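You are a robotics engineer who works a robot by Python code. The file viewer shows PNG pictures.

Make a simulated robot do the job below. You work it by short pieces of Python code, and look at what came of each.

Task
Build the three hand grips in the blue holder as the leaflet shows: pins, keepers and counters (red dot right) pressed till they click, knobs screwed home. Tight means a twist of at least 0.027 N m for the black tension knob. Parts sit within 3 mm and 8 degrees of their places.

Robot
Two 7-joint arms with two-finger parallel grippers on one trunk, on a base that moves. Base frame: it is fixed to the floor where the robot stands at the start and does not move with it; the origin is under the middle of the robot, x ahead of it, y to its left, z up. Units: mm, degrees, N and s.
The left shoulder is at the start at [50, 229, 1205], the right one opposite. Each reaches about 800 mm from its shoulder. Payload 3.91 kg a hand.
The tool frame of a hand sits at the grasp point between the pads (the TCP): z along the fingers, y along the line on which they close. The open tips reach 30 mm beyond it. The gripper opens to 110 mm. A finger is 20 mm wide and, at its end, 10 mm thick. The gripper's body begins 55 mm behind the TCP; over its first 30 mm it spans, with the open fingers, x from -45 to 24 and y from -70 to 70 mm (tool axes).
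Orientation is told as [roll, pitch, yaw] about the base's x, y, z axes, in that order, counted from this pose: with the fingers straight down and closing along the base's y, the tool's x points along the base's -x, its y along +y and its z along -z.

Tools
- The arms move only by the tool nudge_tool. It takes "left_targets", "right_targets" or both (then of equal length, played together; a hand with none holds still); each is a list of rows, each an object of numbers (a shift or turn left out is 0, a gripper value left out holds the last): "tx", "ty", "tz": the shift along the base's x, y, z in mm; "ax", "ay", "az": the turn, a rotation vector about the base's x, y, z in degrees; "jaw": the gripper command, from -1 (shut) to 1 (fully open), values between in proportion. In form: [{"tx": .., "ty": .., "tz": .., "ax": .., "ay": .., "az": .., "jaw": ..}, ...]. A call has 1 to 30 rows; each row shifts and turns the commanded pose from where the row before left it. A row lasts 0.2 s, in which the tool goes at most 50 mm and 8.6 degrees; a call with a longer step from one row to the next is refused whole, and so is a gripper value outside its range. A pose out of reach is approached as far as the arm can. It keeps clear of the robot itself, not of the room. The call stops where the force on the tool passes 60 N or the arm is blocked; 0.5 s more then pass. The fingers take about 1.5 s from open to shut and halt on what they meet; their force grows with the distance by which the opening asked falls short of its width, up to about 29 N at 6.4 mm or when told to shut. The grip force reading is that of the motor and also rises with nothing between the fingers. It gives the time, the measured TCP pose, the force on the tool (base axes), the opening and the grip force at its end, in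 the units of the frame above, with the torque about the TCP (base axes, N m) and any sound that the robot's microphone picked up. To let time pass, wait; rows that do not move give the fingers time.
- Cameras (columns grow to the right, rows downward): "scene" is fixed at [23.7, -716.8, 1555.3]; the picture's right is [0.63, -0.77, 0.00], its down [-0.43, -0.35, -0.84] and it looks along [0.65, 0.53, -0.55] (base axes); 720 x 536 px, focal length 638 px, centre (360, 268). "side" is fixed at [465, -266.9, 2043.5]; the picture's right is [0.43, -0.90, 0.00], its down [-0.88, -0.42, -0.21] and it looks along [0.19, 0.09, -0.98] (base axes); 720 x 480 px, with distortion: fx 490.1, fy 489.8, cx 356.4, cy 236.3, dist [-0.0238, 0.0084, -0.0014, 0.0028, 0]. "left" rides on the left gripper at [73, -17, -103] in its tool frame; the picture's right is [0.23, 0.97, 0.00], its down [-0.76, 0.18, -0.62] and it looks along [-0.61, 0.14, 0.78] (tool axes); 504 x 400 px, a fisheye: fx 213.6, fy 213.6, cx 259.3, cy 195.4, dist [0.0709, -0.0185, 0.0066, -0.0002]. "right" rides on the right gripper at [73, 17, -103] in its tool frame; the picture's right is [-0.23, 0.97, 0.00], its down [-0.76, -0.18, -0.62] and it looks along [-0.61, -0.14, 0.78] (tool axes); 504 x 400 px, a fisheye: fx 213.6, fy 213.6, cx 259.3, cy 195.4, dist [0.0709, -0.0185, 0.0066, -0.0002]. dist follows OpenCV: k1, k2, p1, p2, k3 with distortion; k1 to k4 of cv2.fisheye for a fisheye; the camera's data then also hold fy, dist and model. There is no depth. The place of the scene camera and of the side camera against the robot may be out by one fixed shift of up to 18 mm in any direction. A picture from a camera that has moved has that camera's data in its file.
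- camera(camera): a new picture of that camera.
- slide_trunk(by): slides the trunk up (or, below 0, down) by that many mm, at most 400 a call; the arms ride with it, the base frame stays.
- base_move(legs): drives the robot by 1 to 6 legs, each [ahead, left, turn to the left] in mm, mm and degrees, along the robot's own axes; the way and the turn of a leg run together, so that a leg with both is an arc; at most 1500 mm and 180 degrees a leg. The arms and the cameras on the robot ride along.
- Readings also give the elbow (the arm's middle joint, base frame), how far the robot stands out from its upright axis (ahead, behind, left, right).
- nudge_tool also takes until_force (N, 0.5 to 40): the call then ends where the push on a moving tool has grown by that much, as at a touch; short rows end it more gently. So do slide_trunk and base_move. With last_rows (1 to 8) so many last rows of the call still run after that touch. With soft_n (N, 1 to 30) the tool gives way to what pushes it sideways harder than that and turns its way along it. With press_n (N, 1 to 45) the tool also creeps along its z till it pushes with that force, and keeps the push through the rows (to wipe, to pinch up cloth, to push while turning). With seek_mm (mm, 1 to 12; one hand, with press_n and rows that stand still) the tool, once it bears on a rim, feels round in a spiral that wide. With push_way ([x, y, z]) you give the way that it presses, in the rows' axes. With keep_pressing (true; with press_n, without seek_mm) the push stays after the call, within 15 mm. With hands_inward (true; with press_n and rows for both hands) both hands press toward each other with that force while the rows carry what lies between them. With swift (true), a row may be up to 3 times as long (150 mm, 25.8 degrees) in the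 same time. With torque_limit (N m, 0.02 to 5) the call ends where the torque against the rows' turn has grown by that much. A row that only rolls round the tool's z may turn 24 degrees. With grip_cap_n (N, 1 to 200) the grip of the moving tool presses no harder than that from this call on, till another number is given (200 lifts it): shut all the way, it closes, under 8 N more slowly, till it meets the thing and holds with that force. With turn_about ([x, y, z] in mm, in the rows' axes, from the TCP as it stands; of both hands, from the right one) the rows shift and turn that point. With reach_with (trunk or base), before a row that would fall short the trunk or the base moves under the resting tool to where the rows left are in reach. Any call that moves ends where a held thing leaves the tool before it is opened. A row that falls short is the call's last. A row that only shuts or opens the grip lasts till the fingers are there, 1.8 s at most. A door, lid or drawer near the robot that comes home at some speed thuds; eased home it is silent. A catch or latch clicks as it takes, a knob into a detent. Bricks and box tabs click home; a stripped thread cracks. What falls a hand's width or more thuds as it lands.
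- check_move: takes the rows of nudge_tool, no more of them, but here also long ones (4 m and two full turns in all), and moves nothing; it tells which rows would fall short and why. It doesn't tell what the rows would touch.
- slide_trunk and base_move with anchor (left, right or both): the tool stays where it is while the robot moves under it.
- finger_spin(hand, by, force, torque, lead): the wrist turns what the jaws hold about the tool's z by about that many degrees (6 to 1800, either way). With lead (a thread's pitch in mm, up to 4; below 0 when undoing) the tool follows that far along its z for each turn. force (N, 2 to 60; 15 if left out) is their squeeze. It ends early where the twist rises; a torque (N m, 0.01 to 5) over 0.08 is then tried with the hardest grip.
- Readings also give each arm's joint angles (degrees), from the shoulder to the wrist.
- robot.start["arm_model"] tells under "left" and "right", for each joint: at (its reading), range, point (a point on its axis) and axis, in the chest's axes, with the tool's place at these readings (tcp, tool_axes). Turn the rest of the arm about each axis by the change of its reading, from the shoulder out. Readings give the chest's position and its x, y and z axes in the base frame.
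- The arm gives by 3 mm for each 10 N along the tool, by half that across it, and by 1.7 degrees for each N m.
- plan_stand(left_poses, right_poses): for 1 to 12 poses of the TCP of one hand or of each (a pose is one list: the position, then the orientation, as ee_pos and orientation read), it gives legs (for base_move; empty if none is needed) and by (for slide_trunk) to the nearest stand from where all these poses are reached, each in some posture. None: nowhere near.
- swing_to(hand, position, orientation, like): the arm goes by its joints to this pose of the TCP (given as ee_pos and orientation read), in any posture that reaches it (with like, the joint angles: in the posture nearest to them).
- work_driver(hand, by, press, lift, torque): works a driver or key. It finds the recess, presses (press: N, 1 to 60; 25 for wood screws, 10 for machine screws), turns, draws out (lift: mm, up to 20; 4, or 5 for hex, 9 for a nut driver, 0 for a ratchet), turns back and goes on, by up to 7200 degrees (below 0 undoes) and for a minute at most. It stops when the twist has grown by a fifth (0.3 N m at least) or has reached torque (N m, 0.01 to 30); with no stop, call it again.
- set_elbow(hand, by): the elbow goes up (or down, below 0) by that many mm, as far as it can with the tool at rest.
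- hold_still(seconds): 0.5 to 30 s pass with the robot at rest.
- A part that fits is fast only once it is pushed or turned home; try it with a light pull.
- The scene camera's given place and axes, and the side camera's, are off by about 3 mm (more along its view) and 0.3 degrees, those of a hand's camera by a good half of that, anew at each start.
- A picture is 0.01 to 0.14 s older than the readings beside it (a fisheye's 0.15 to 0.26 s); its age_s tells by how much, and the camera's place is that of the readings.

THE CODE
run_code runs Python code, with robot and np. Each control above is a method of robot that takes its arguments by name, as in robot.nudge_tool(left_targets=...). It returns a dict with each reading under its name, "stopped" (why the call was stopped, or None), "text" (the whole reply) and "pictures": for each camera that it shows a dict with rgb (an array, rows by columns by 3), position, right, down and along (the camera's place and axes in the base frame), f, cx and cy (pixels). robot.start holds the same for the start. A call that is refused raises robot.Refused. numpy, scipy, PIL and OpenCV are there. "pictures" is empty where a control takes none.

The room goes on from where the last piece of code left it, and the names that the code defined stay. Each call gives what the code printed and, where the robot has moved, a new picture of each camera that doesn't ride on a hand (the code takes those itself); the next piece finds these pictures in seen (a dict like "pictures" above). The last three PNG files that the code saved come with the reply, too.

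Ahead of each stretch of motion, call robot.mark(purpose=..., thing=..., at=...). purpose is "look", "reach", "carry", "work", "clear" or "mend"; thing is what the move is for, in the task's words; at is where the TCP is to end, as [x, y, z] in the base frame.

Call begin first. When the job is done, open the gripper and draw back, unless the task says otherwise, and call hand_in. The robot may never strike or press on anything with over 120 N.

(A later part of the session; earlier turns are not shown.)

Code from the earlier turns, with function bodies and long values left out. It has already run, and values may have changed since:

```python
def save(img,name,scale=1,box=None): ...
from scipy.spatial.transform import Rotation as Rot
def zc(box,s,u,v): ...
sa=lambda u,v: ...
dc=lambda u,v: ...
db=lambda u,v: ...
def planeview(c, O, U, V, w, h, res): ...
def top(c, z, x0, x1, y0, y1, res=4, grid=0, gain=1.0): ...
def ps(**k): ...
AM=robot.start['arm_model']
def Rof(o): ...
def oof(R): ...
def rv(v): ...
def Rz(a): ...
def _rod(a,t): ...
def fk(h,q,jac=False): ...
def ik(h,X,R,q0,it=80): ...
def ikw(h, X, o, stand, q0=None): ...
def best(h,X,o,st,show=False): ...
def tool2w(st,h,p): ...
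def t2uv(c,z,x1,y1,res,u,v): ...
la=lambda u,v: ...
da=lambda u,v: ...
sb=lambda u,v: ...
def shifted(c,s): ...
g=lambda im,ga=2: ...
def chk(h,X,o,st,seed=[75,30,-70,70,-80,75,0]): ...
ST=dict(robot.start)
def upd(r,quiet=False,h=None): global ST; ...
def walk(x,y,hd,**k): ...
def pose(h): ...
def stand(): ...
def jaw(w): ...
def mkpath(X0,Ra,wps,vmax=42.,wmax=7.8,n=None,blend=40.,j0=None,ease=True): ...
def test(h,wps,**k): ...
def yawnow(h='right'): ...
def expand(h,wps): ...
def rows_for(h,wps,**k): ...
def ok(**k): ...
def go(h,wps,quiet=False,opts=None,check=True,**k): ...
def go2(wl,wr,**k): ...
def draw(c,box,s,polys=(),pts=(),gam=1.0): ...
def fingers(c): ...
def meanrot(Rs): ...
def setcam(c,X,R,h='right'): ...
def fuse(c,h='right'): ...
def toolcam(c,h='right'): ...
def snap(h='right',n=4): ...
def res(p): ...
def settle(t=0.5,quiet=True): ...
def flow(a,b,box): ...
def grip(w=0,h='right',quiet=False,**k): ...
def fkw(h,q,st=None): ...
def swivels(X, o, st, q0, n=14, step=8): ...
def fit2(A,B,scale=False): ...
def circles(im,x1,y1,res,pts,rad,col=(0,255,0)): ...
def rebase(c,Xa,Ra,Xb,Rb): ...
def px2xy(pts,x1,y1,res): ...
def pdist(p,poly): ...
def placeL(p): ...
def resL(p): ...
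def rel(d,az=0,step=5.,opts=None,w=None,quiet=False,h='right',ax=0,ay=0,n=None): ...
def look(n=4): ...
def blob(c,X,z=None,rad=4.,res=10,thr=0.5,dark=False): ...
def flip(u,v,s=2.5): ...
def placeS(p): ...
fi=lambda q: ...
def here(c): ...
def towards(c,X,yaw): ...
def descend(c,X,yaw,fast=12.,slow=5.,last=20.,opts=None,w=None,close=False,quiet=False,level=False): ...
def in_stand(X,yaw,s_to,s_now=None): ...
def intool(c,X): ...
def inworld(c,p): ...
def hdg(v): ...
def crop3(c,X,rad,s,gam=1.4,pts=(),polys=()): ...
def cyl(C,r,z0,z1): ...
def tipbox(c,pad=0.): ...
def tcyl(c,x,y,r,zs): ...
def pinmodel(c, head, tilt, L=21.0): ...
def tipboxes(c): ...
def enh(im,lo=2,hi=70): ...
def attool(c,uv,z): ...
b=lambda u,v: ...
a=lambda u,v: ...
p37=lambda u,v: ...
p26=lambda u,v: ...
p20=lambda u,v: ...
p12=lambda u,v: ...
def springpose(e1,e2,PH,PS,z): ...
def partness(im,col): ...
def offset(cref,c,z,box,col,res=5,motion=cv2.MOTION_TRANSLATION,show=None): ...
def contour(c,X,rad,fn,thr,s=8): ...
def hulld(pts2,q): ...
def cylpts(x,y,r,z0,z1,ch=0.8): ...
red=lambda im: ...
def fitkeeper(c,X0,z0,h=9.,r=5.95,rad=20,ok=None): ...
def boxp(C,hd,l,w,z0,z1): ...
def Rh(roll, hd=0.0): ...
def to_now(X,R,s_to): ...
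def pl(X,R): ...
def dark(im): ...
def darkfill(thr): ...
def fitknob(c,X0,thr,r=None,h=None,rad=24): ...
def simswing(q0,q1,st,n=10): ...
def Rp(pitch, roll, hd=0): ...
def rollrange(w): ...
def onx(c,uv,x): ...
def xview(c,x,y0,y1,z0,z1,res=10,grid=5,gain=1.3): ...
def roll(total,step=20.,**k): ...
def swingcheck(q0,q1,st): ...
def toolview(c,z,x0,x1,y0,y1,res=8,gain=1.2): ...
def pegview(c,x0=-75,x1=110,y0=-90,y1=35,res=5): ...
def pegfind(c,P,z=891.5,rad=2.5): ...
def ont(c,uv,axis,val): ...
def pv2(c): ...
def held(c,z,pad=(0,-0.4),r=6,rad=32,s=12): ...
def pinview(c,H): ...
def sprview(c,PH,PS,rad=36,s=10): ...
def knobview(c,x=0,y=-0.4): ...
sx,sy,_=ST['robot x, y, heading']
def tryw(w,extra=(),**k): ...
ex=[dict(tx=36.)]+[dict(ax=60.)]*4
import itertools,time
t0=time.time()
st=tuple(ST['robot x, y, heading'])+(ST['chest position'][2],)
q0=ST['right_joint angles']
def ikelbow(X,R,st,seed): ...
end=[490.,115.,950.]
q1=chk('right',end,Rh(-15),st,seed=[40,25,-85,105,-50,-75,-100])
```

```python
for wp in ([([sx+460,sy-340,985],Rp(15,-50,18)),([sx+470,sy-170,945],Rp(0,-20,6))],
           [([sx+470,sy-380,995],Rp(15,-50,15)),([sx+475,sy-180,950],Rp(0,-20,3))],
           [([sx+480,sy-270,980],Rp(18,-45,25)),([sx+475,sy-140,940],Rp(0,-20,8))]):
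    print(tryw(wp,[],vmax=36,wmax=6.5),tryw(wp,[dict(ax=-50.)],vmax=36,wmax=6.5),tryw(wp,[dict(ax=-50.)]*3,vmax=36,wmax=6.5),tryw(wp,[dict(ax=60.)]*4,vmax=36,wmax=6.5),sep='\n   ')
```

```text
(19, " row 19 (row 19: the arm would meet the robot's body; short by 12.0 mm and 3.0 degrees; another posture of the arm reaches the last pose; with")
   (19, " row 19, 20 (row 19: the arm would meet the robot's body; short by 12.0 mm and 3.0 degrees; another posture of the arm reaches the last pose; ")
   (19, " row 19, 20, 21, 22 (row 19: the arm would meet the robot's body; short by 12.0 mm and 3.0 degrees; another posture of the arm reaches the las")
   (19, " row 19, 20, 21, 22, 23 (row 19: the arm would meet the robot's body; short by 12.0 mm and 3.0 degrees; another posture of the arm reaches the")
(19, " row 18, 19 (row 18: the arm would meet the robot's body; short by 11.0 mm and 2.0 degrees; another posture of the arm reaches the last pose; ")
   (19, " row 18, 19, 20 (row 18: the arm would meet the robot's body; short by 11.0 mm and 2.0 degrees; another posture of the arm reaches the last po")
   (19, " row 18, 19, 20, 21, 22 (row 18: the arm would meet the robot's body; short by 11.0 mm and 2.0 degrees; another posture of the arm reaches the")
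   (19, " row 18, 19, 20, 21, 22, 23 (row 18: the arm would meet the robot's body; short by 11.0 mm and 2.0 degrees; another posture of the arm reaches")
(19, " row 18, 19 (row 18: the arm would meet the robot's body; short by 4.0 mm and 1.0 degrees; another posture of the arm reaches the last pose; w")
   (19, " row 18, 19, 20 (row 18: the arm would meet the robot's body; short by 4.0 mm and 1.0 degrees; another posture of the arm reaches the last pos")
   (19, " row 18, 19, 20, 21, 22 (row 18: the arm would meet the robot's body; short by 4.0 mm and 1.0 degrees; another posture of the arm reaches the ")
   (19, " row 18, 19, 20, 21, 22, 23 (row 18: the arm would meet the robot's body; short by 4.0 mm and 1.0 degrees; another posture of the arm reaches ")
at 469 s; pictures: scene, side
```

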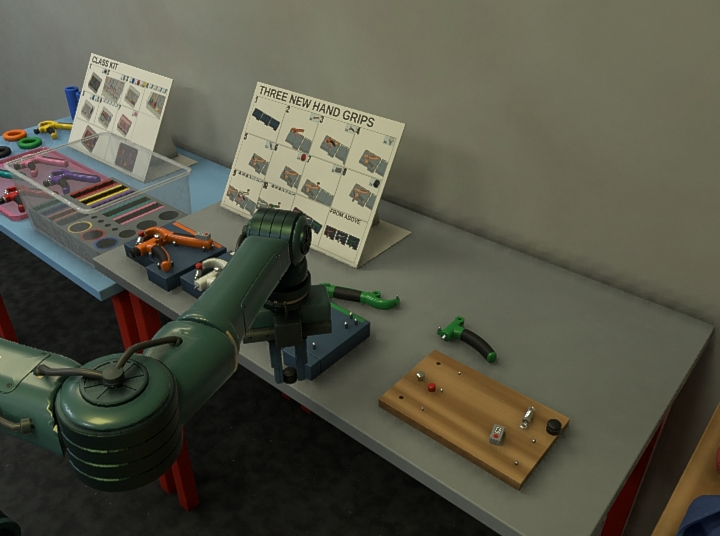

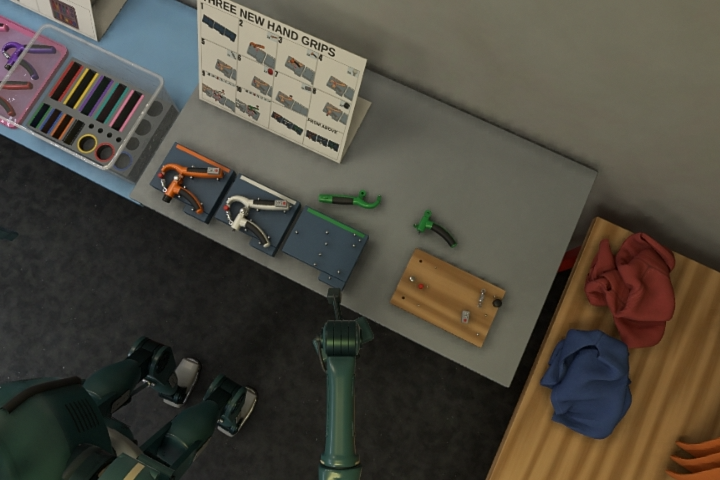

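```python
def follow(q0,st,wps,X0=None,R0_=None,lam=20.,k0=0.0,Wq=None,sub=3,log=False,**k):
    Rb=Rz(st[2]); c=np.array([st[0],st[1],st[3]]); q=np.array(q0,float); m=AM['right']; mid=(m['lo']+m['hi'])/2; half=(m['hi']-m['lo'])/2
    x,r=fk('right',q); X=Rb@x+c; R=Rb@r
    rows=mkpath(X,R,wps,**k); W=np.diag([1,1,1,200,200,200.]); out=[]
    Wq=np.ones(7) if Wq is None else np.array(Wq,float)
    for row in rows:
        for s in range(sub):
            X=X+np.array([row['tx'],row['ty'],row['tz']])/sub; R=Rot.from_rotvec(np.radians([row['ax'],row['ay'],row['az']])/sub).as_matrix()@R
            for it in range(3):
                x,r,J,pt=fk('right',q,True)
                e=W@np.r_[Rb.T@(X-c)-x,Rot.from_matrix(Rb.T@R@r.T).as_rotvec()]; J=W@J*Wq
                Ji=J.T@np.linalg.inv(J@J.T+lam**2*np.eye(6)); u=(q-mid)/half
                dq=(Ji@e+(np.eye(7)-Ji@J)@(-k0*u**3))*Wq
                q=np.clip(q+np.degrees(dq),m['lo'],m['hi'])
        out.append(np.r_[q,pt[3][:2],pt[3][2]+st[3],np.linalg.norm(e)])
    return np.array(out)
stO=(46.5,363.1,-0.8,1201.7)
wO=[([495,-20,990],Rp(20,-65,18)),([500,220,950],Rp(0,-30,10)),([505,300,903],Rh(-15,0)),([516,307,892],Rh(-15,-0.5))]
np.set_printoptions(precision=0,suppress=True,linewidth=200)
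for lam,k0 in ((10,0),(20,0),(20,0.01),(20,0.03)):
    print(lam,k0,follow([64.2,93.3,-65.6,96.4,-88.7,88.4,-71.1],stO,wO,lam=lam,k0=k0,vmax=36,wmax=6.5)[-1])
print(follow([64.2,93.3,-65.6,96.4,-88.7,88.4,-71.1],stO,wO,lam=20,vmax=36,wmax=6.5)[::2])
print(follow(q0,st,[([sx+460,sy-340,985],Rp(15,-50,18)),([sx+470,sy-170,945],Rp(0,-20,6))],lam=20,vmax=36,wmax=6.5)[::2])
np.set_printoptions(precision=2)
```

```text
10 0 [ 170.  147. -147.  144. -164.   43.   -8.   22. -407.  949.  488.]
20 0 [ 170.  147. -147.  144. -164.   43.   -9.   22. -407.  949.  489.]
20 0.01 [ 170.  147. -147.  144. -164.   43.   -9.   22. -407.  949.  489.]
20 0.03 [ 170.  147. -147.  144. -164.   43.   -9.   22. -407.  949.  489.]
[[  64.   94.  -66.   98.  -88.   84.  -71.   48. -539. 1212.    0.]
 [  64.   99.  -69.  106.  -86.   68.  -69.   28. -538. 1220.    0.]
 [  63.  101.  -74.  112.  -86.   50.  -68.   14. -537. 1226.    0.]
 [  63.  102.  -79.  117.  -90.   32.  -66.   10. -536. 1227.    0.]
 [  62.  101.  -85.  119. -106.   13.  -54.   18. -537. 1221.    1.]
 [ 114.  100. -139.  120. -163.    6.   -6.   22. -537. 1176.    4.]
 [ 145.  118. -147.  128. -164.   14.  -11.  -20. -507. 1081.  161.]
 [ 153.  147. -147.  138. -164.   24.  -33.  -57. -407.  970.  247.]
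 [ 163.  147. -147.  144. -164.   32.  -34.  -13. -407.  955.  341.]
 [ 168.  147. -147.  144. -164.   38.  -25.   13. -407.  950.  414.]
 [ 170.  147. -147.  144. -164.   43.   -8.   22. -407.  949.  474.]]
[[  76.   74.  -77.  100.  -95.   87.  -25.  152. -522. 1189.    0.]
 [  73.   80.  -77.  109.  -99.   73.  -24.  121. -531. 1193.    0.]
 [  70.   85.  -78.  116. -105.   57.  -22.   93. -536. 1198.    0.]
 [  66.   90.  -81.  120. -116.   41.  -17.   71. -539. 1204.    0.]
 [  63.   92.  -85.  123. -139.   25.   -0.   60. -539. 1207.    0.]
 [  66.   91.  -95.  123. -164.   17.   39.   60. -539. 1204.   78.]
 [  68.   88. -106.  131. -164.   32.   67.   74. -538. 1195.  225.]
 [  31.   78.  -73.  138. -164.   50.   66.  100. -529. 1145.  250.]
 [ -16.   13.   -4.  121. -164.   18.  -26.  -12. -304.  915.   37.]
 [ -16.   -5.   -4.  117. -164.   12.  -41.  -18. -201.  908.    1.]]
at 469 s; pictures: none, as the robot has not moved
```

```python
def jointpath(q0,q1,st,n=8,dh=0.):
    Rb=Rz(st[2]); c=np.array([st[0],st[1],st[3]]); out=[]
    for t in np.linspace(0,1,n+1)[1:]:
        X,R=fk('right',np.array(q0)*(1-t)+np.array(q1)*t)
        out.append((Rb@X+c,Rz(dh*np.sin(np.pi*t))@Rb@R))
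    return out
endw=[([505,115,905],Rh(-15)),([514,117.5,893],Rh(-15,-0.5))]
for end,seed in (([490,80,950],[40,25,-85,105,-50,-75,-100]),([495,30,960],[40,35,-85,105,-50,-75,-100])):
    q1=chk('right',end,Rh(-15),st,seed=seed)
    for dh in (-8,0,8):
        w=jointpath(q0,q1,st,dh=dh)+endw
        print(dh,tryw(w,[dict(tx=36.),dict(ax=120.),dict(ax=120.)],vmax=40,wmax=7.5))
```

```text
[490  80 950] [ 90.  75. -90.] [  22.26   30.58  -69.35  113.37  -57.92  -70.68 -107.08] 0.0 30.6 [ 190.73 -200.1   956.75]
-8 (23, " row 18, 19, 20, 21, 22, 23, 24, 25, 26 (row 18: the arm would meet the robot's body; short by 11.0 mm and 6.0 degrees; another posture of the")
0 (24, 'OK')
8 (26, 'OK')
[495  30 960] [ 90.  75. -90.] [  24.31   40.54  -69.37  117.97  -54.32  -69.32 -102.76] 0.0 26.0 [ 188.17 -245.79  987.01]
-8 (23, " row 18, 19, 20, 21, 22, 23, 24, 25, 26 (row 18: the arm would meet the robot's body; short by 17.0 mm and 6.0 degrees; another posture of the")
0 (25, 'OK')
8 (26, 'OK')
at 469 s; pictures: scene, side
```

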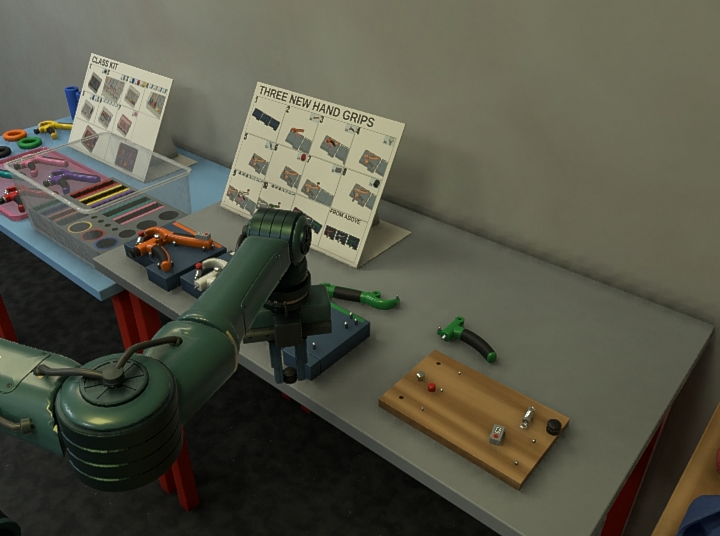

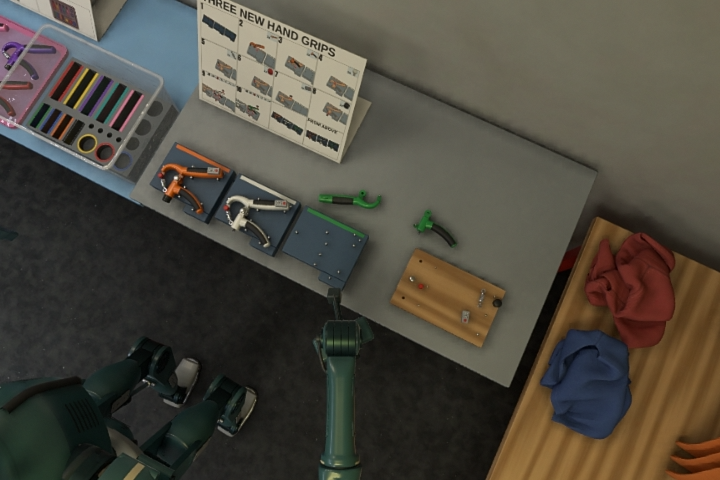

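```python
q1=chk('right',[490,85,948],Rh(-15),st,seed=[40,25,-85,105,-50,-75,-100])
w=jointpath(q0,q1,st,dh=4)+endw
print(tryw(w,[dict(tx=36.),dict(ax=120.),dict(ax=120.)],vmax=40,wmax=7.5), np.round([p for p,_ in w]).tolist())
r=go('right',w,vmax=40,wmax=7.5)
c=look(); NW4=c
S=np.array([582,117.5,893.])
im,o_=crop3(c,S,40,10,gam=1.2,pts=[S,S+[7,0,0]]); save(im,'b.png')
```

```text
[490  85 948] [ 90.  75. -90.] [  22.08   29.56  -69.4   112.58  -58.38  -70.68 -107.22] 0.0 31.4 [ 190.86 -195.16  954.12]
(25, 'OK') [[504.0, -143.0, 962.0], [521.0, -47.0, 948.0], [526.0, 36.0, 953.0], [526.0, 95.0, 969.0], [526.0, 125.0, 987.0], [525.0, 129.0, 992.0], [516.0, 112.0, 980.0], [490.0, 85.0, 948.0], [505.0, 115.0, 905.0], [514.0, 118.0, 893.0]]
time_s: 474.9 | right_ee_pos: [515.6, 118.9, 895.0] | right_orientation: [90.2, 74.7, -90.2] | right_wrist_force: [-0.3, -0.6, 0.0] | right_moment: [0.0, 0.02, 0.0] | right_grip_width: 18.2 | right_grip_force: 28.6 | right_joint angles: [13.8, 15.9, -58.4, 95.2, -70.7, -57.9, -104.0] | right_elbow: [157.1, -127.7, 920.3] | right joints allow a turn about the tool's z of: [220.0, -120.0] | robot x, y, heading: [27.1, 169.9, 0.3] | chest position: [24.3, 169.4, 1210.4]
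hand [515.15 118.53 894.96] [ 90.06  74.73 -90.28] F [-0.43, 0.41, 0.41]
at 475 s; pictures: scene, side, b.png
```

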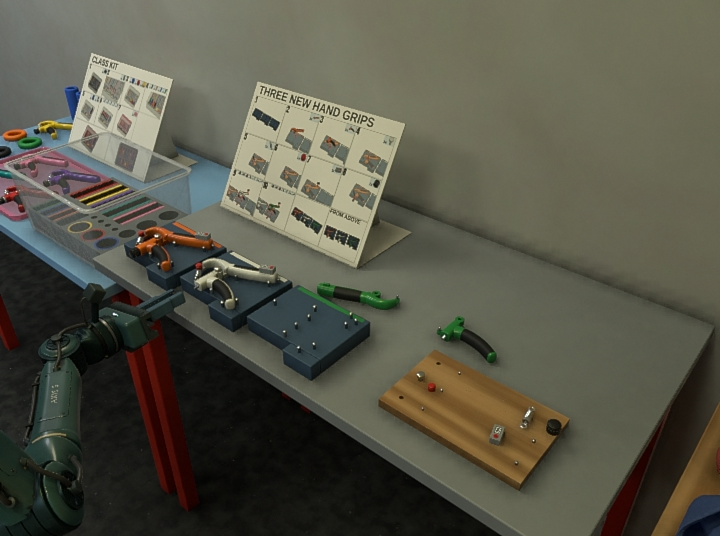

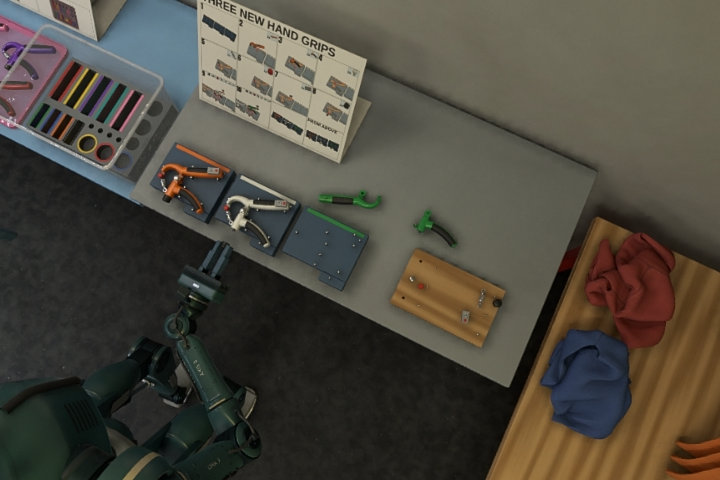

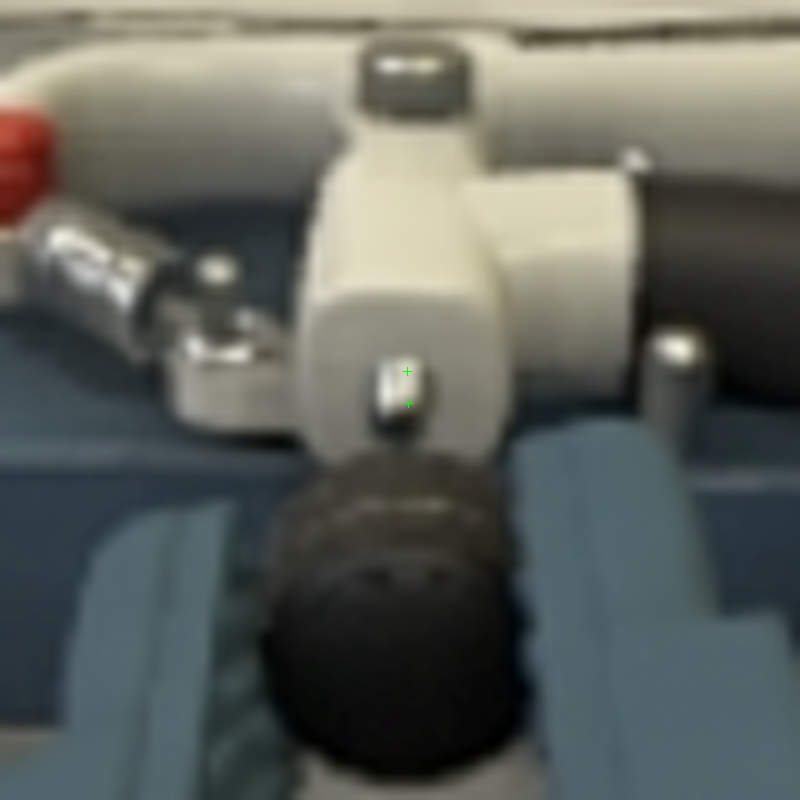

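```python
c=snap(n=4)
save(c['rgb'],'a.png',2)
print(c['X'],oof(c['R']))
```

```text
[515.15 118.53 894.96] [ 90.06  74.73 -90.28]
at 475 s; pictures: a.png
```

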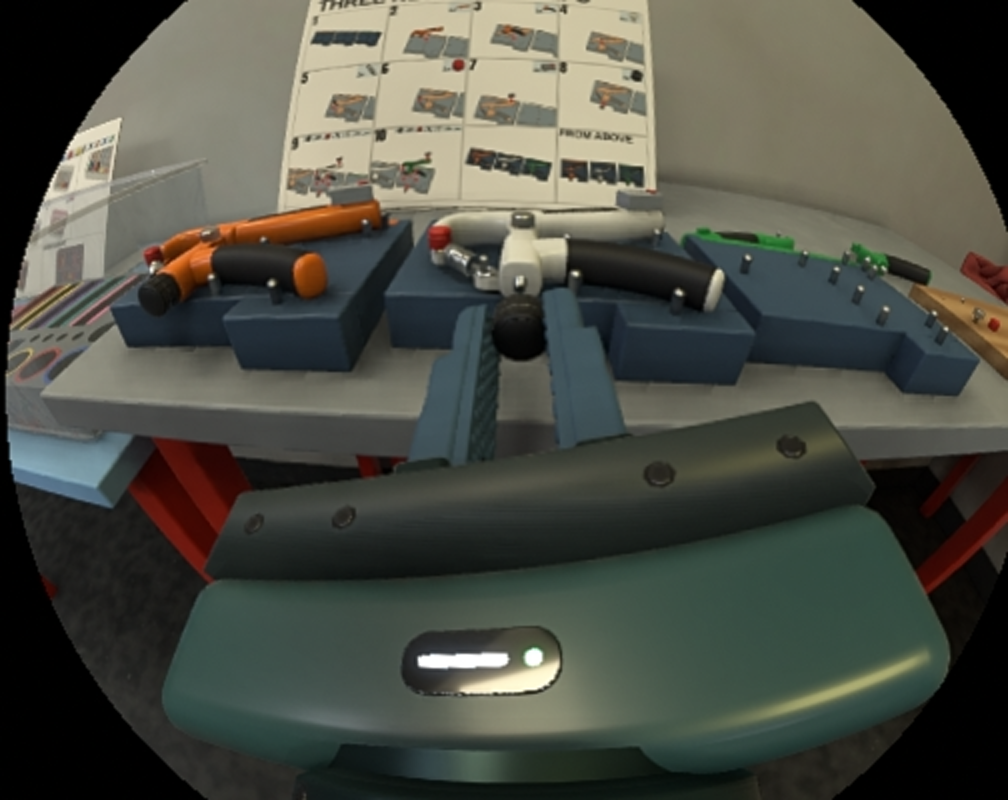

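```python
robot.mark(purpose='carry',thing='knob',at=[546,118,893.5])
r=upd(robot.set_elbow(hand='right',by=75),h='right')
c=look()
S=np.array([582,118.0,892.7])
print(intool(c,S))
im,o_=crop3(c,S,40,10,pts=[S],polys=tcyl(c,-1.2,-0.4,9.7,[35.8,21.8]))
save(im,'a.png')
save(xview(c,582,100,136,880,910,res=20),'b.png')
NW5=c
```

```text
time_s: 476.7 | right_ee_pos: [516.4, 119.0, 894.1] | right_orientation: [90.5, 74.8, -89.9] | right_wrist_force: [-0.3, -0.4, -0.4] | right_moment: [-0.03, -0.02, 0.01] | right_grip_width: 18.2 | right_grip_force: 29.2 | right_joint angles: [43.4, 22.3, -96.2, 95.0, -49.1, -83.5, -88.4] | right_elbow: [281.0, -159.7, 994.4] | robot x, y, heading: [27.1, 170.0, 0.3] | chest position: [24.6, 169.6, 1209.9]
hand [515.59 119.17 894.42] [ 90.28  74.69 -90.11] F [0.1, 0.55, 0.06]
[-1.93  0.22 66.42]
at 477 s; pictures: scene, side, a.png, b.png
```

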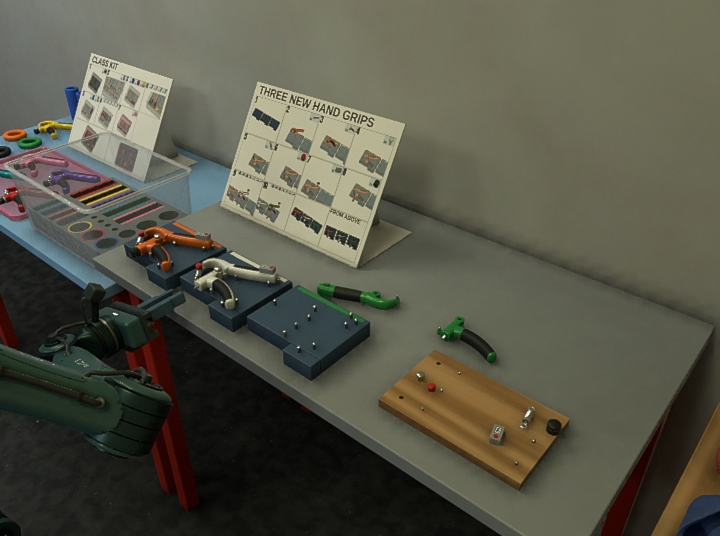

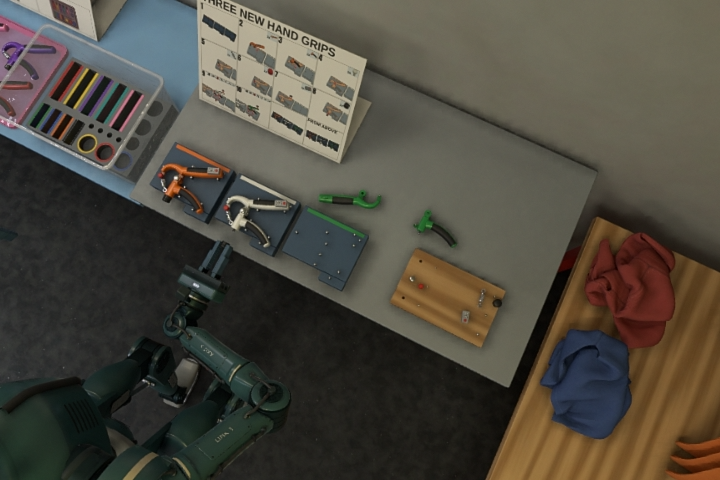

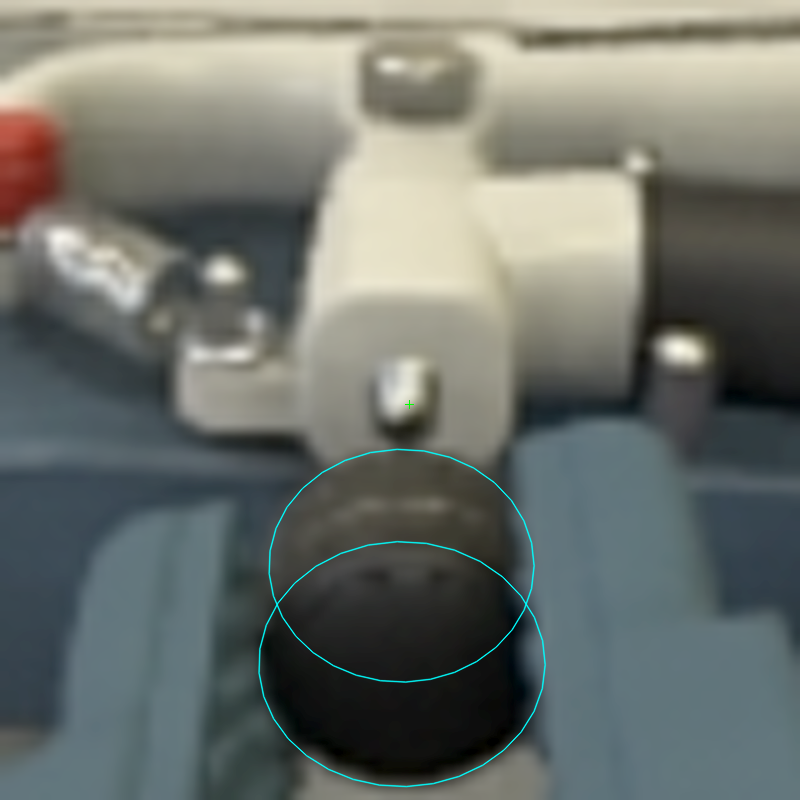

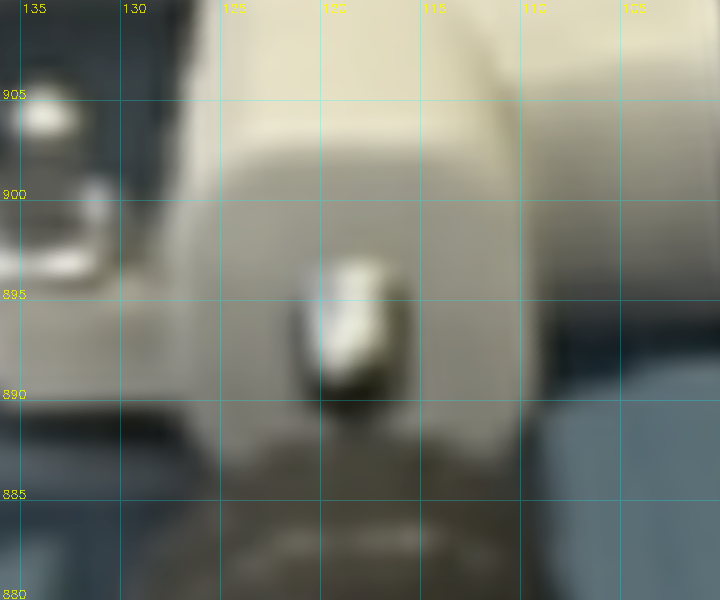

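```python
S=np.array([582,118.3,892.5]); KF=np.array([-0.9,-0.4,35.8])
Xt=S-[3.5,0,0]-c['R']@KF
d=Xt-c['X']; print(Xt,d)
rows=[dict(tx=float(d[0]*0.4),ty=float(d[1]),tz=float(d[2])),dict(tx=float(d[0]*0.4)),dict(tx=float(d[0]*0.2))]
r=upd(robot.nudge_tool(right_targets=rows),h='right')
c=look()
print('face',inworld(c,KF),'S in tool',intool(c,S))
im,o_=crop3(c,S,40,10,pts=[S],polys=tcyl(c,KF[0],KF[1],9.7,[35.8,21.8]))
save(im,'a.png')
save(np.hstack([xview(c,588,100,136,880,910,res=20),xview(NW5,588,100,136,880,910,res=20)]),'b.png')
NW6=c
```

```text
[542.7  118.39 893.43] [27.11 -0.77 -0.99]
time_s: 478.1 | right_ee_pos: [542.5, 117.6, 893.8] | right_orientation: [90.2, 74.7, -90.1] | right_wrist_force: [0.4, 1.3, 0.2] | right_moment: [0.02, 0.03, 0.0] | right_grip_width: 18.2 | right_grip_force: 28.8 | right_joint angles: [45.3, 21.2, -95.6, 90.3, -47.4, -80.1, -86.4] | right_elbow: [287.0, -152.9, 1001.4] | right joints allow a turn about the tool's z of: [280.0, -120.0] | robot x, y, heading: [27.1, 170.0, 0.4] | chest position: [24.5, 169.5, 1210.7]
hand [541.63 118.12 892.91] [ 90.25  74.62 -90.14] F [-0.13, -0.03, -0.03]
face [577.43 118.03 891.98] S in tool [-0.33 -0.55 40.36]
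at 479 s; pictures: scene, side, a.png, b.png
```

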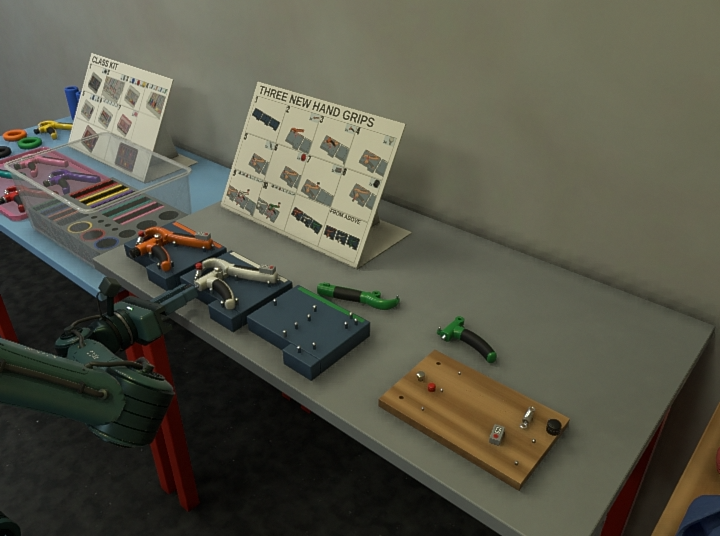

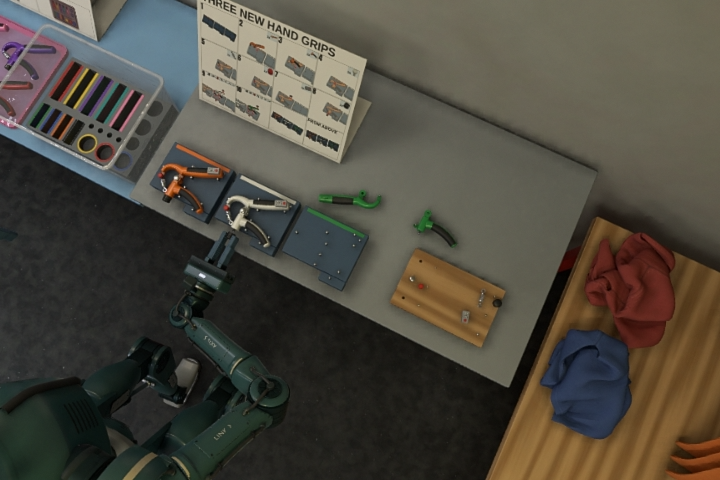

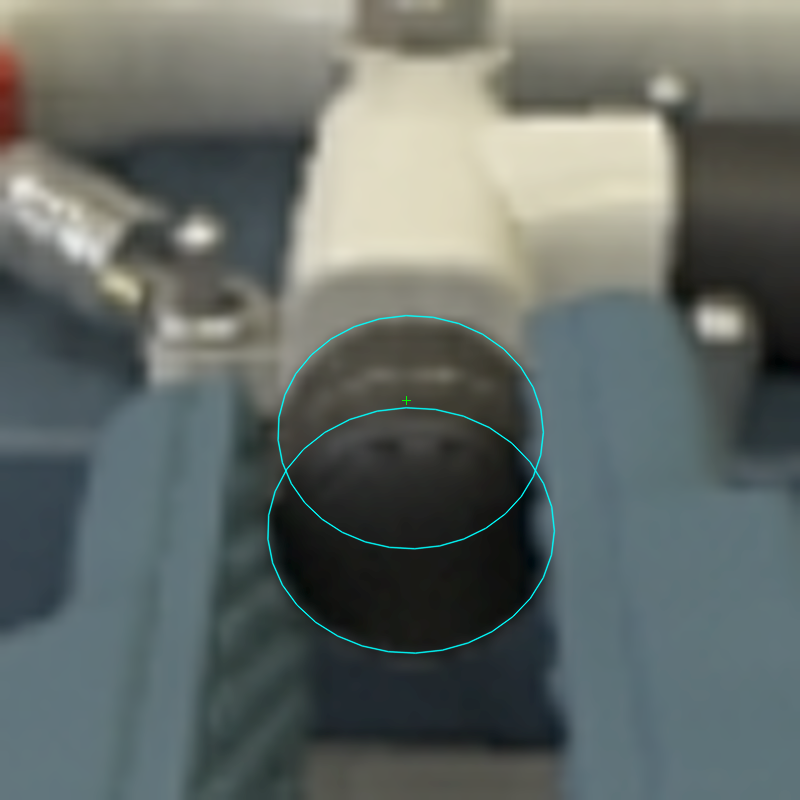

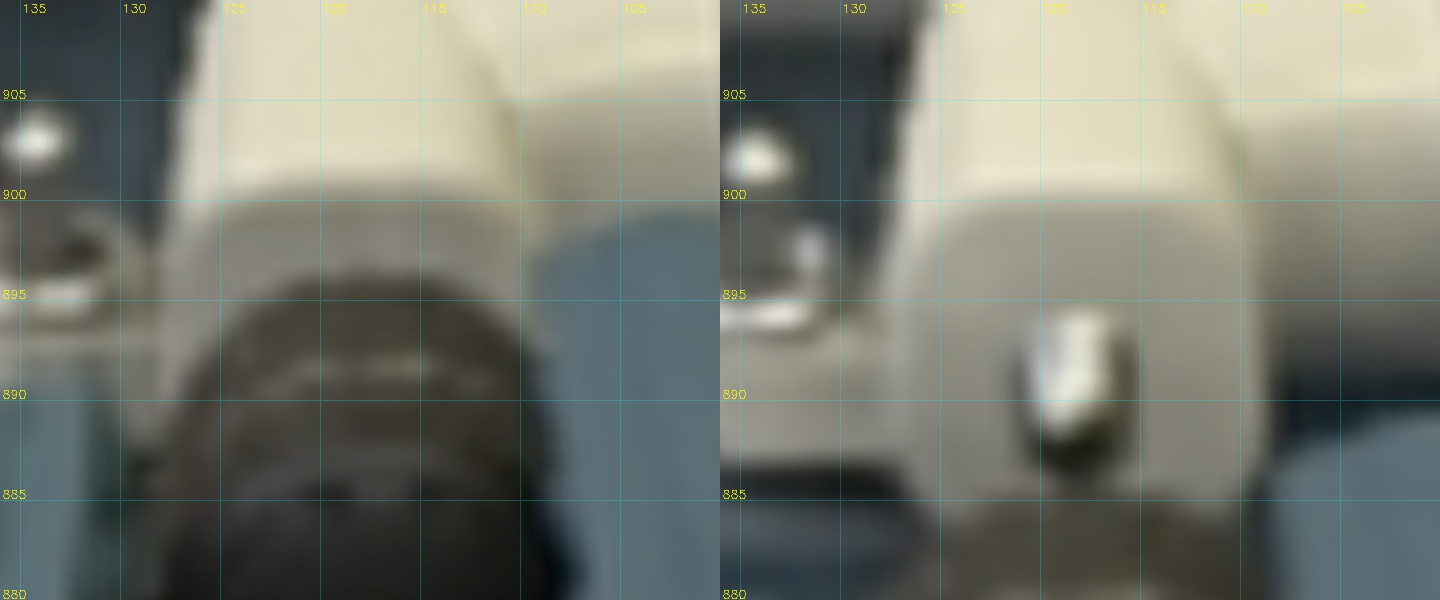

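```python
robot.mark(purpose='work',thing='knob',at=[550,118,893])
rows=[dict(tx=2.,ty=0.25,tz=0.2)]+[dict(tx=1.5)]*7
r=upd(robot.nudge_tool(right_targets=rows,until_force=3),h='right'); print(r['stopped'])
c=look()
print('face',inworld(c,KF),'S in tool',intool(c,S))
im,o_=crop3(c,S,40,10,pts=[S],polys=tcyl(c,KF[0],KF[1],9.7,[35.8,21.8]))
save(im,'a.png')
NW7=c
```

```text
time_s: 480.8 | right_ee_pos: [549.5, 117.9, 893.5] | right_orientation: [90.2, 74.6, -90.3] | right_wrist_force: [-1.8, -0.7, -0.5] | right_moment: [-0.02, -0.03, -0.06] | right_grip_width: 18.2 | right_grip_force: 29.0 | right_joint angles: [45.6, 20.8, -95.1, 89.0, -47.0, -79.1, -86.1] | right_elbow: [287.6, -148.7, 1002.4] | right joints allow a turn about the tool's z of: [280.0, -120.0] | robot x, y, heading: [27.1, 170.0, 0.4] | chest position: [24.3, 169.4, 1210.7] | stopped in row 8 (right hand): the force on the tool changed by as much as was asked; the commanded pose now lies on the row's line, as far along as the tool got
stopped in row 8 (right hand): the force on the tool changed by as much as was asked; the commanded pose now lies on the row's line, as far along as the tool got
hand [549.61 118.06 892.98] [ 90.12  74.67 -90.27] F [-1.02, 0.66, -0.29]
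face [585.41 117.97 892.03] S in tool [-0.36 -0.57 32.39]
at 481 s; pictures: scene, side, a.png
```

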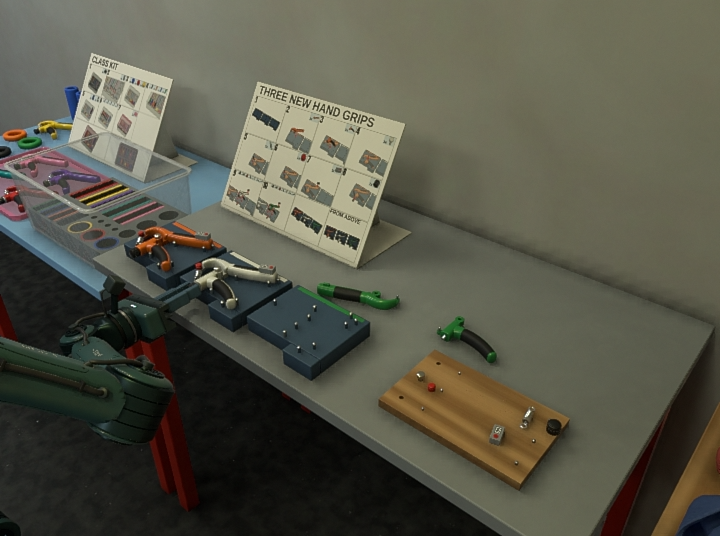

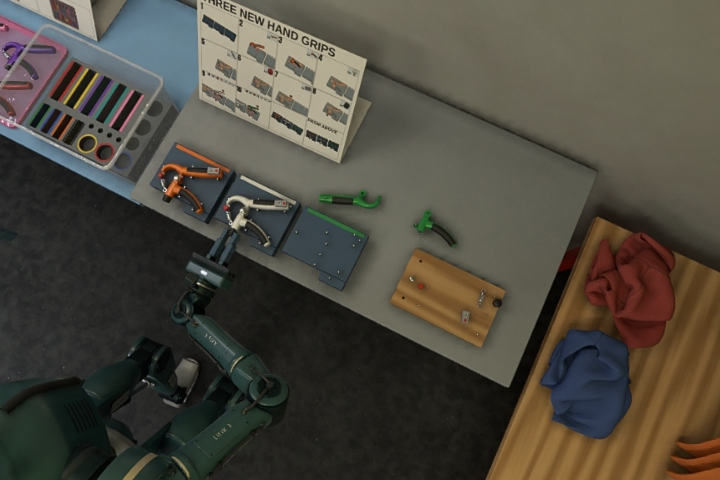

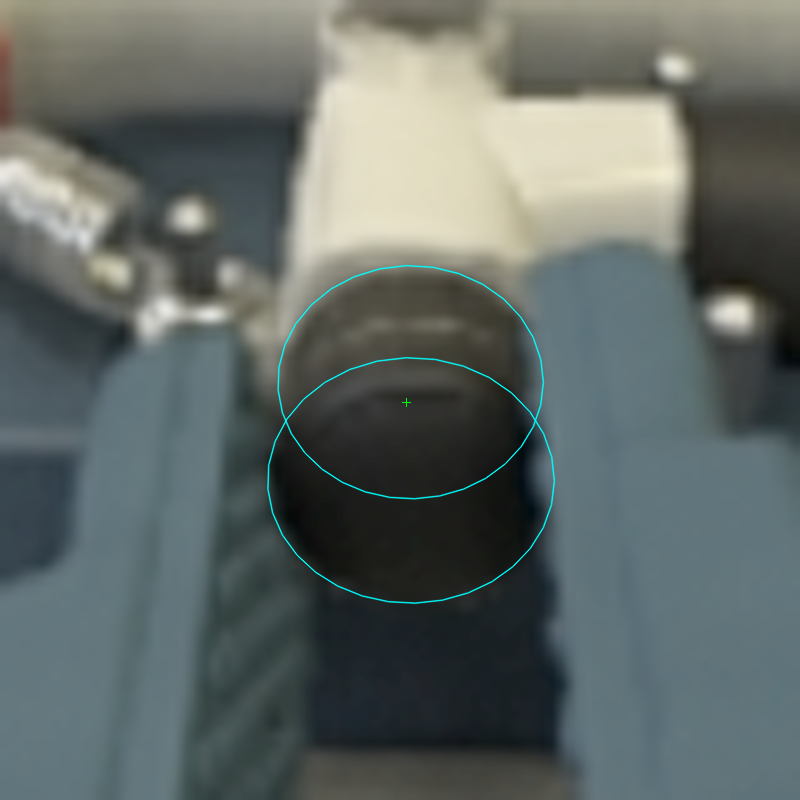

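```python
ta=[float(v) for v in c['R']@np.array([-0.6,-0.45,0])]
try:
    r=roll(225,step=15,press_n=4,torque_limit=0.08,turn_about=ta)
except robot.Refused as e:
    print('refused',e)
    r=roll(225,step=15,press_n=4,torque_limit=0.08)
c=look()
print('face',inworld(c,KF),'S in tool',intool(c,S))
save(c['rgb'],'a.png',2)
```

```text
time_s: 484.9 | right_ee_pos: [550.8, 117.9, 891.8] | right_orientation: [90.0, -60.0, -90.1] | right_wrist_force: [-4.3, 1.0, 0.4] | right_moment: [-0.02, 0.02, -0.07] | right_grip_width: 18.0 | right_grip_force: 29.6 | right_joint angles: [14.5, 11.8, -51.9, 88.8, -72.3, -50.4, 121.5] | right_elbow: [165.8, -110.3, 916.9] | right joints allow a turn about the tool's z of: [50.0, -340.0] | robot x, y, heading: [27.1, 170.0, 0.4] | chest position: [24.0, 169.5, 1210.7]
hand [551.5  118.36 892.18] [ 90.06 -59.87 -90.23] F [-3.32, 0.76, 0.42]
face [587.3  117.45 892.78] S in tool [-0.25  0.18 30.5 ]
at 485 s; pictures: scene, side, a.png
```

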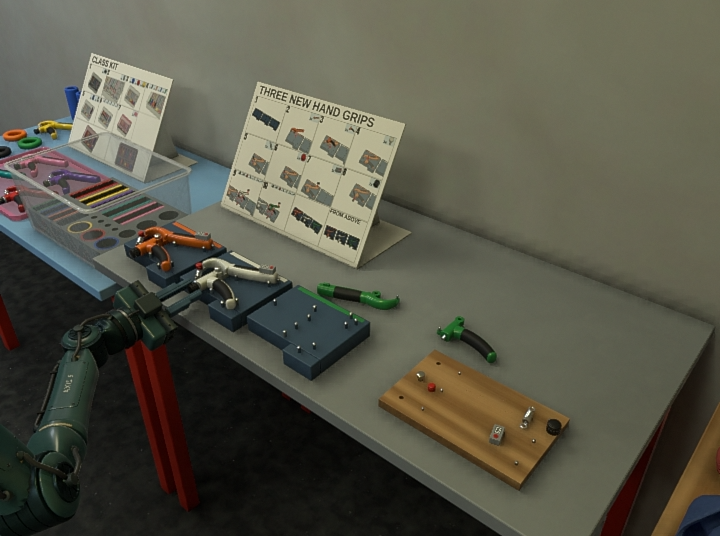

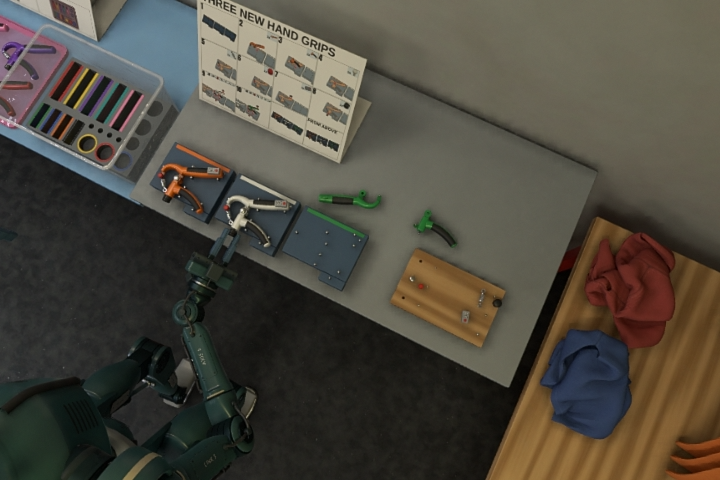

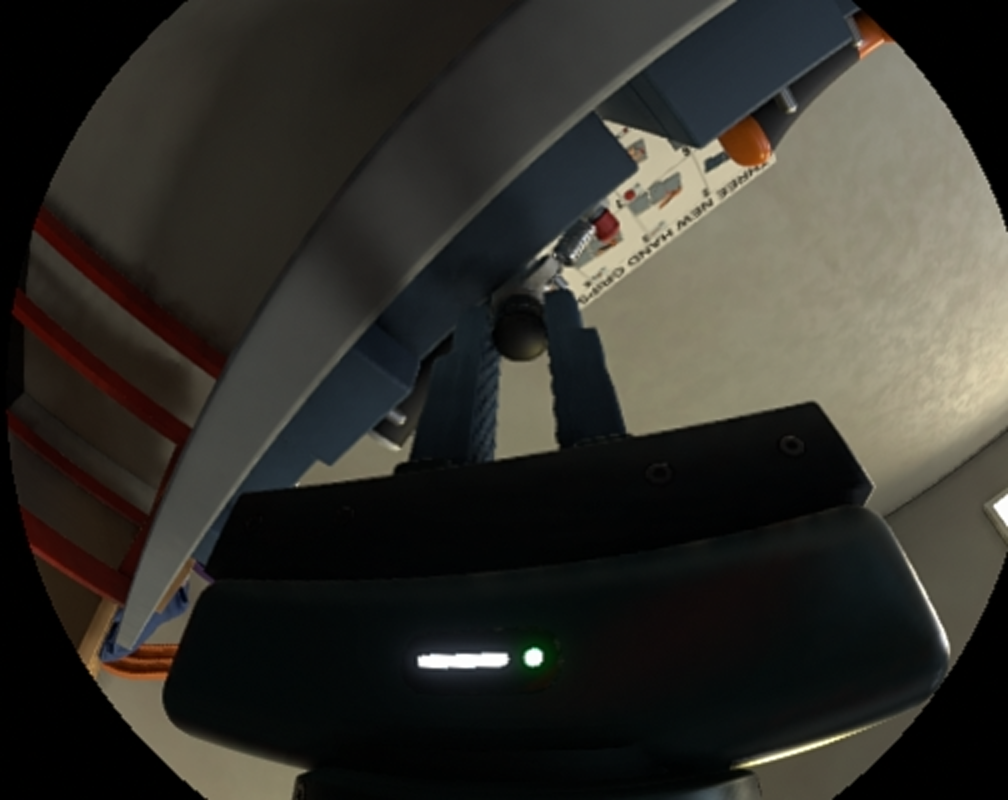

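```python
r=upd(robot.nudge_tool(right_targets=[dict(tx=-0.8)]*6,until_force=6.5),h='right'); print(r['stopped'])
c=look()
print('face',inworld(c,KF))
```

```text
time_s: 487.1 | right_ee_pos: [548.3, 117.0, 892.2] | right_orientation: [90.0, -60.1, -90.1] | right_wrist_force: [2.3, -0.9, -0.4] | right_moment: [0.0, -0.04, 0.12] | right_grip_width: 18.0 | right_grip_force: 29.0 | right_joint angles: [14.2, 11.9, -52.0, 89.3, -72.5, -50.5, 121.4] | right_elbow: [162.8, -108.5, 916.4] | right joints allow a turn about the tool's z of: [50.0, -340.0] | robot x, y, heading: [27.1, 170.0, 0.4] | chest position: [24.6, 169.3, 1210.7]
None
hand [548.14 117.47 892.27] [ 90.08 -60.05 -90.17] F [2.21, -1.04, 0.5]
face [583.94 116.62 892.87]
at 488 s; pictures: scene, side
```

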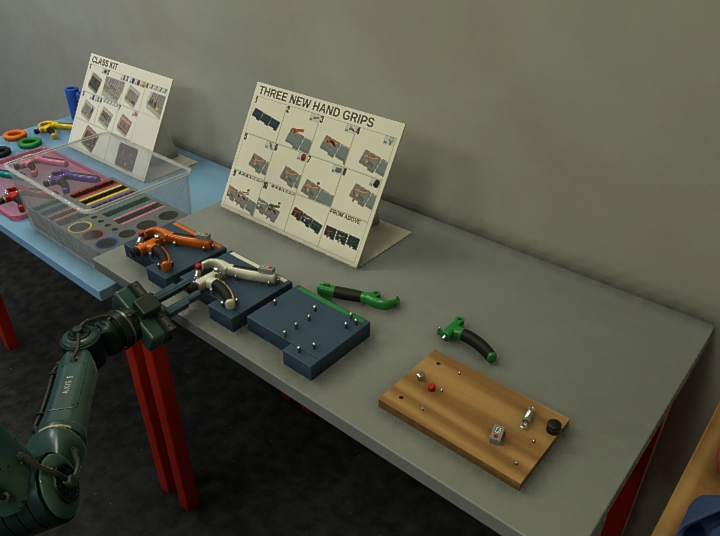

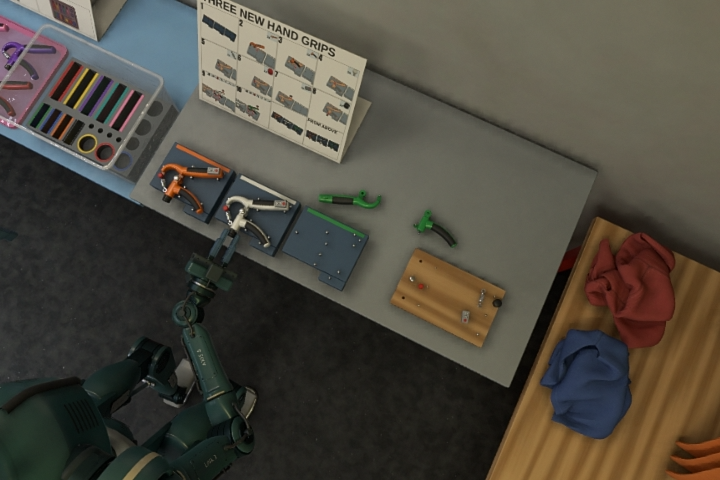

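```python
r=upd(robot.nudge_tool(right_targets=[dict(tx=-0.7,ty=0.3)]*2+[dict(tx=0.)]*3,until_force=3.5),h='right'); print(r['stopped'])
c=look()
print('face',inworld(c,KF))
```

```text
time_s: 488.7 | right_ee_pos: [548.9, 118.2, 891.9] | right_orientation: [90.5, -60.0, -90.5] | right_wrist_force: [3.3, -2.2, 1.1] | right_mean force: [3.89, -1.88, 0.95] | right_moment: [0.01, -0.11, 0.12] | right_grip_width: 18.0 | right_grip_force: 29.3 | right_joint angles: [14.1, 11.9, -52.0, 89.2, -72.9, -50.6, 121.7] | right_elbow: [162.8, -108.5, 916.4] | right joints allow a turn about the tool's z of: [50.0, -340.0] | robot x, y, heading: [27.1, 170.0, 0.4] | chest position: [24.6, 169.3, 1210.7]
None
hand [548.54 118.46 892.39] [ 90.47 -60.04 -90.52] F [4.04, -1.94, 1.18]
face [584.33 117.6  893.12]
at 489 s; pictures: scene, side
```

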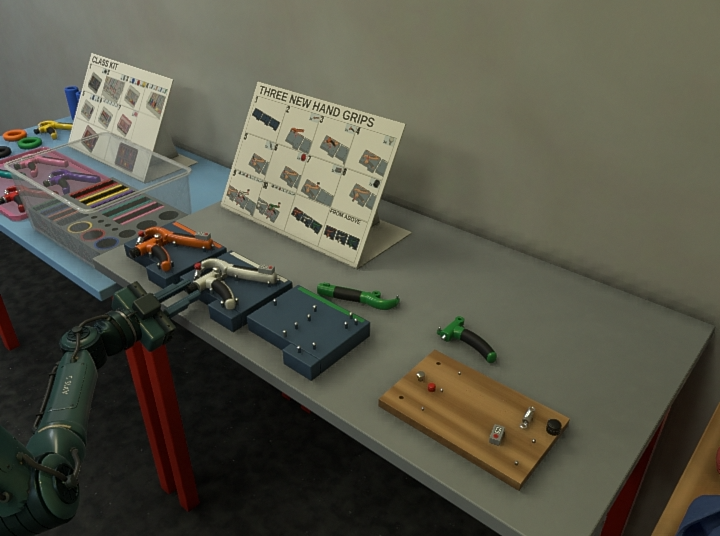

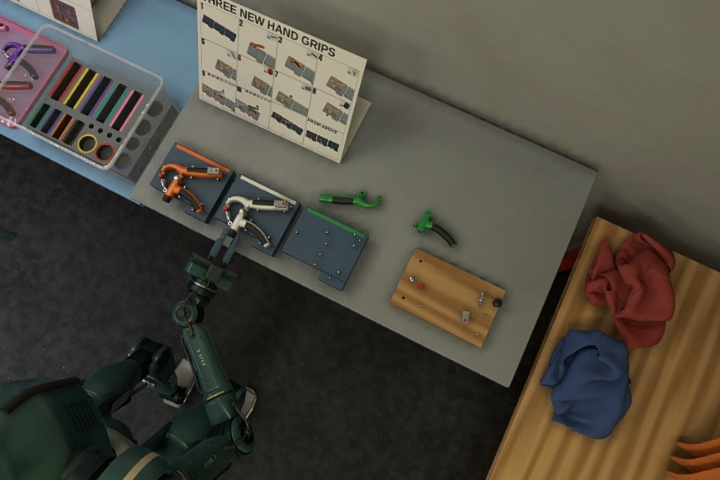

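```python
r=upd(robot.nudge_tool(right_targets=[dict(tx=1.2,ty=-0.3),dict(tx=1.0,ty=-0.2),dict(jaw=jaw(27))]),h='right'); print(r['stopped'])
r=upd(robot.set_elbow(hand='right',by=60),h='right')
c=look()
print('S in tool',intool(c,S))
im,o_=crop3(c,inworld(c,[0,0,28]),45,9,gam=1.8,pts=[S],polys=tcyl(c,0,-0.4,9.7,[35.8,21.8]))
save(im,'a.png')
```

```text
time_s: 490.1 | right_ee_pos: [549.0, 119.0, 893.7] | right_orientation: [90.3, -59.9, -90.4] | right_wrist_force: [0.5, 0.7, 0.5] | right_moment: [-0.02, 0.04, 0.05] | right_grip_width: 27.3 | right_grip_force: 0.0 | right_joint angles: [14.2, 11.7, -52.0, 89.1, -72.8, -50.6, 121.6] | right_elbow: [165.8, -110.3, 919.5] | right joints allow a turn about the tool's z of: [50.0, -340.0] | robot x, y, heading: [27.0, 170.0, 0.4] | chest position: [24.3, 169.5, 1210.7]
None
time_s: 491.4 | right_ee_pos: [549.5, 118.5, 893.3] | right_orientation: [90.2, -60.0, -90.4] | right_wrist_force: [0.3, -0.6, 0.1] | right_moment: [0.01, -0.02, -0.01] | right_grip_width: 27.3 | right_grip_force: 0.0 | right_joint angles: [36.7, 20.7, -83.4, 88.9, -54.5, -72.3, 133.9] | right_elbow: [254.6, -150.7, 973.0] | robot x, y, heading: [27.1, 170.0, 0.3] | chest position: [24.5, 168.4, 1212.3]
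hand [549.1  118.68 891.44] [ 90.25 -60.04 -90.41] F [0.04, 0.05, 0.06]
S in tool [-0.99  0.26 32.9 ]
at 492 s; pictures: scene, side, a.png
```

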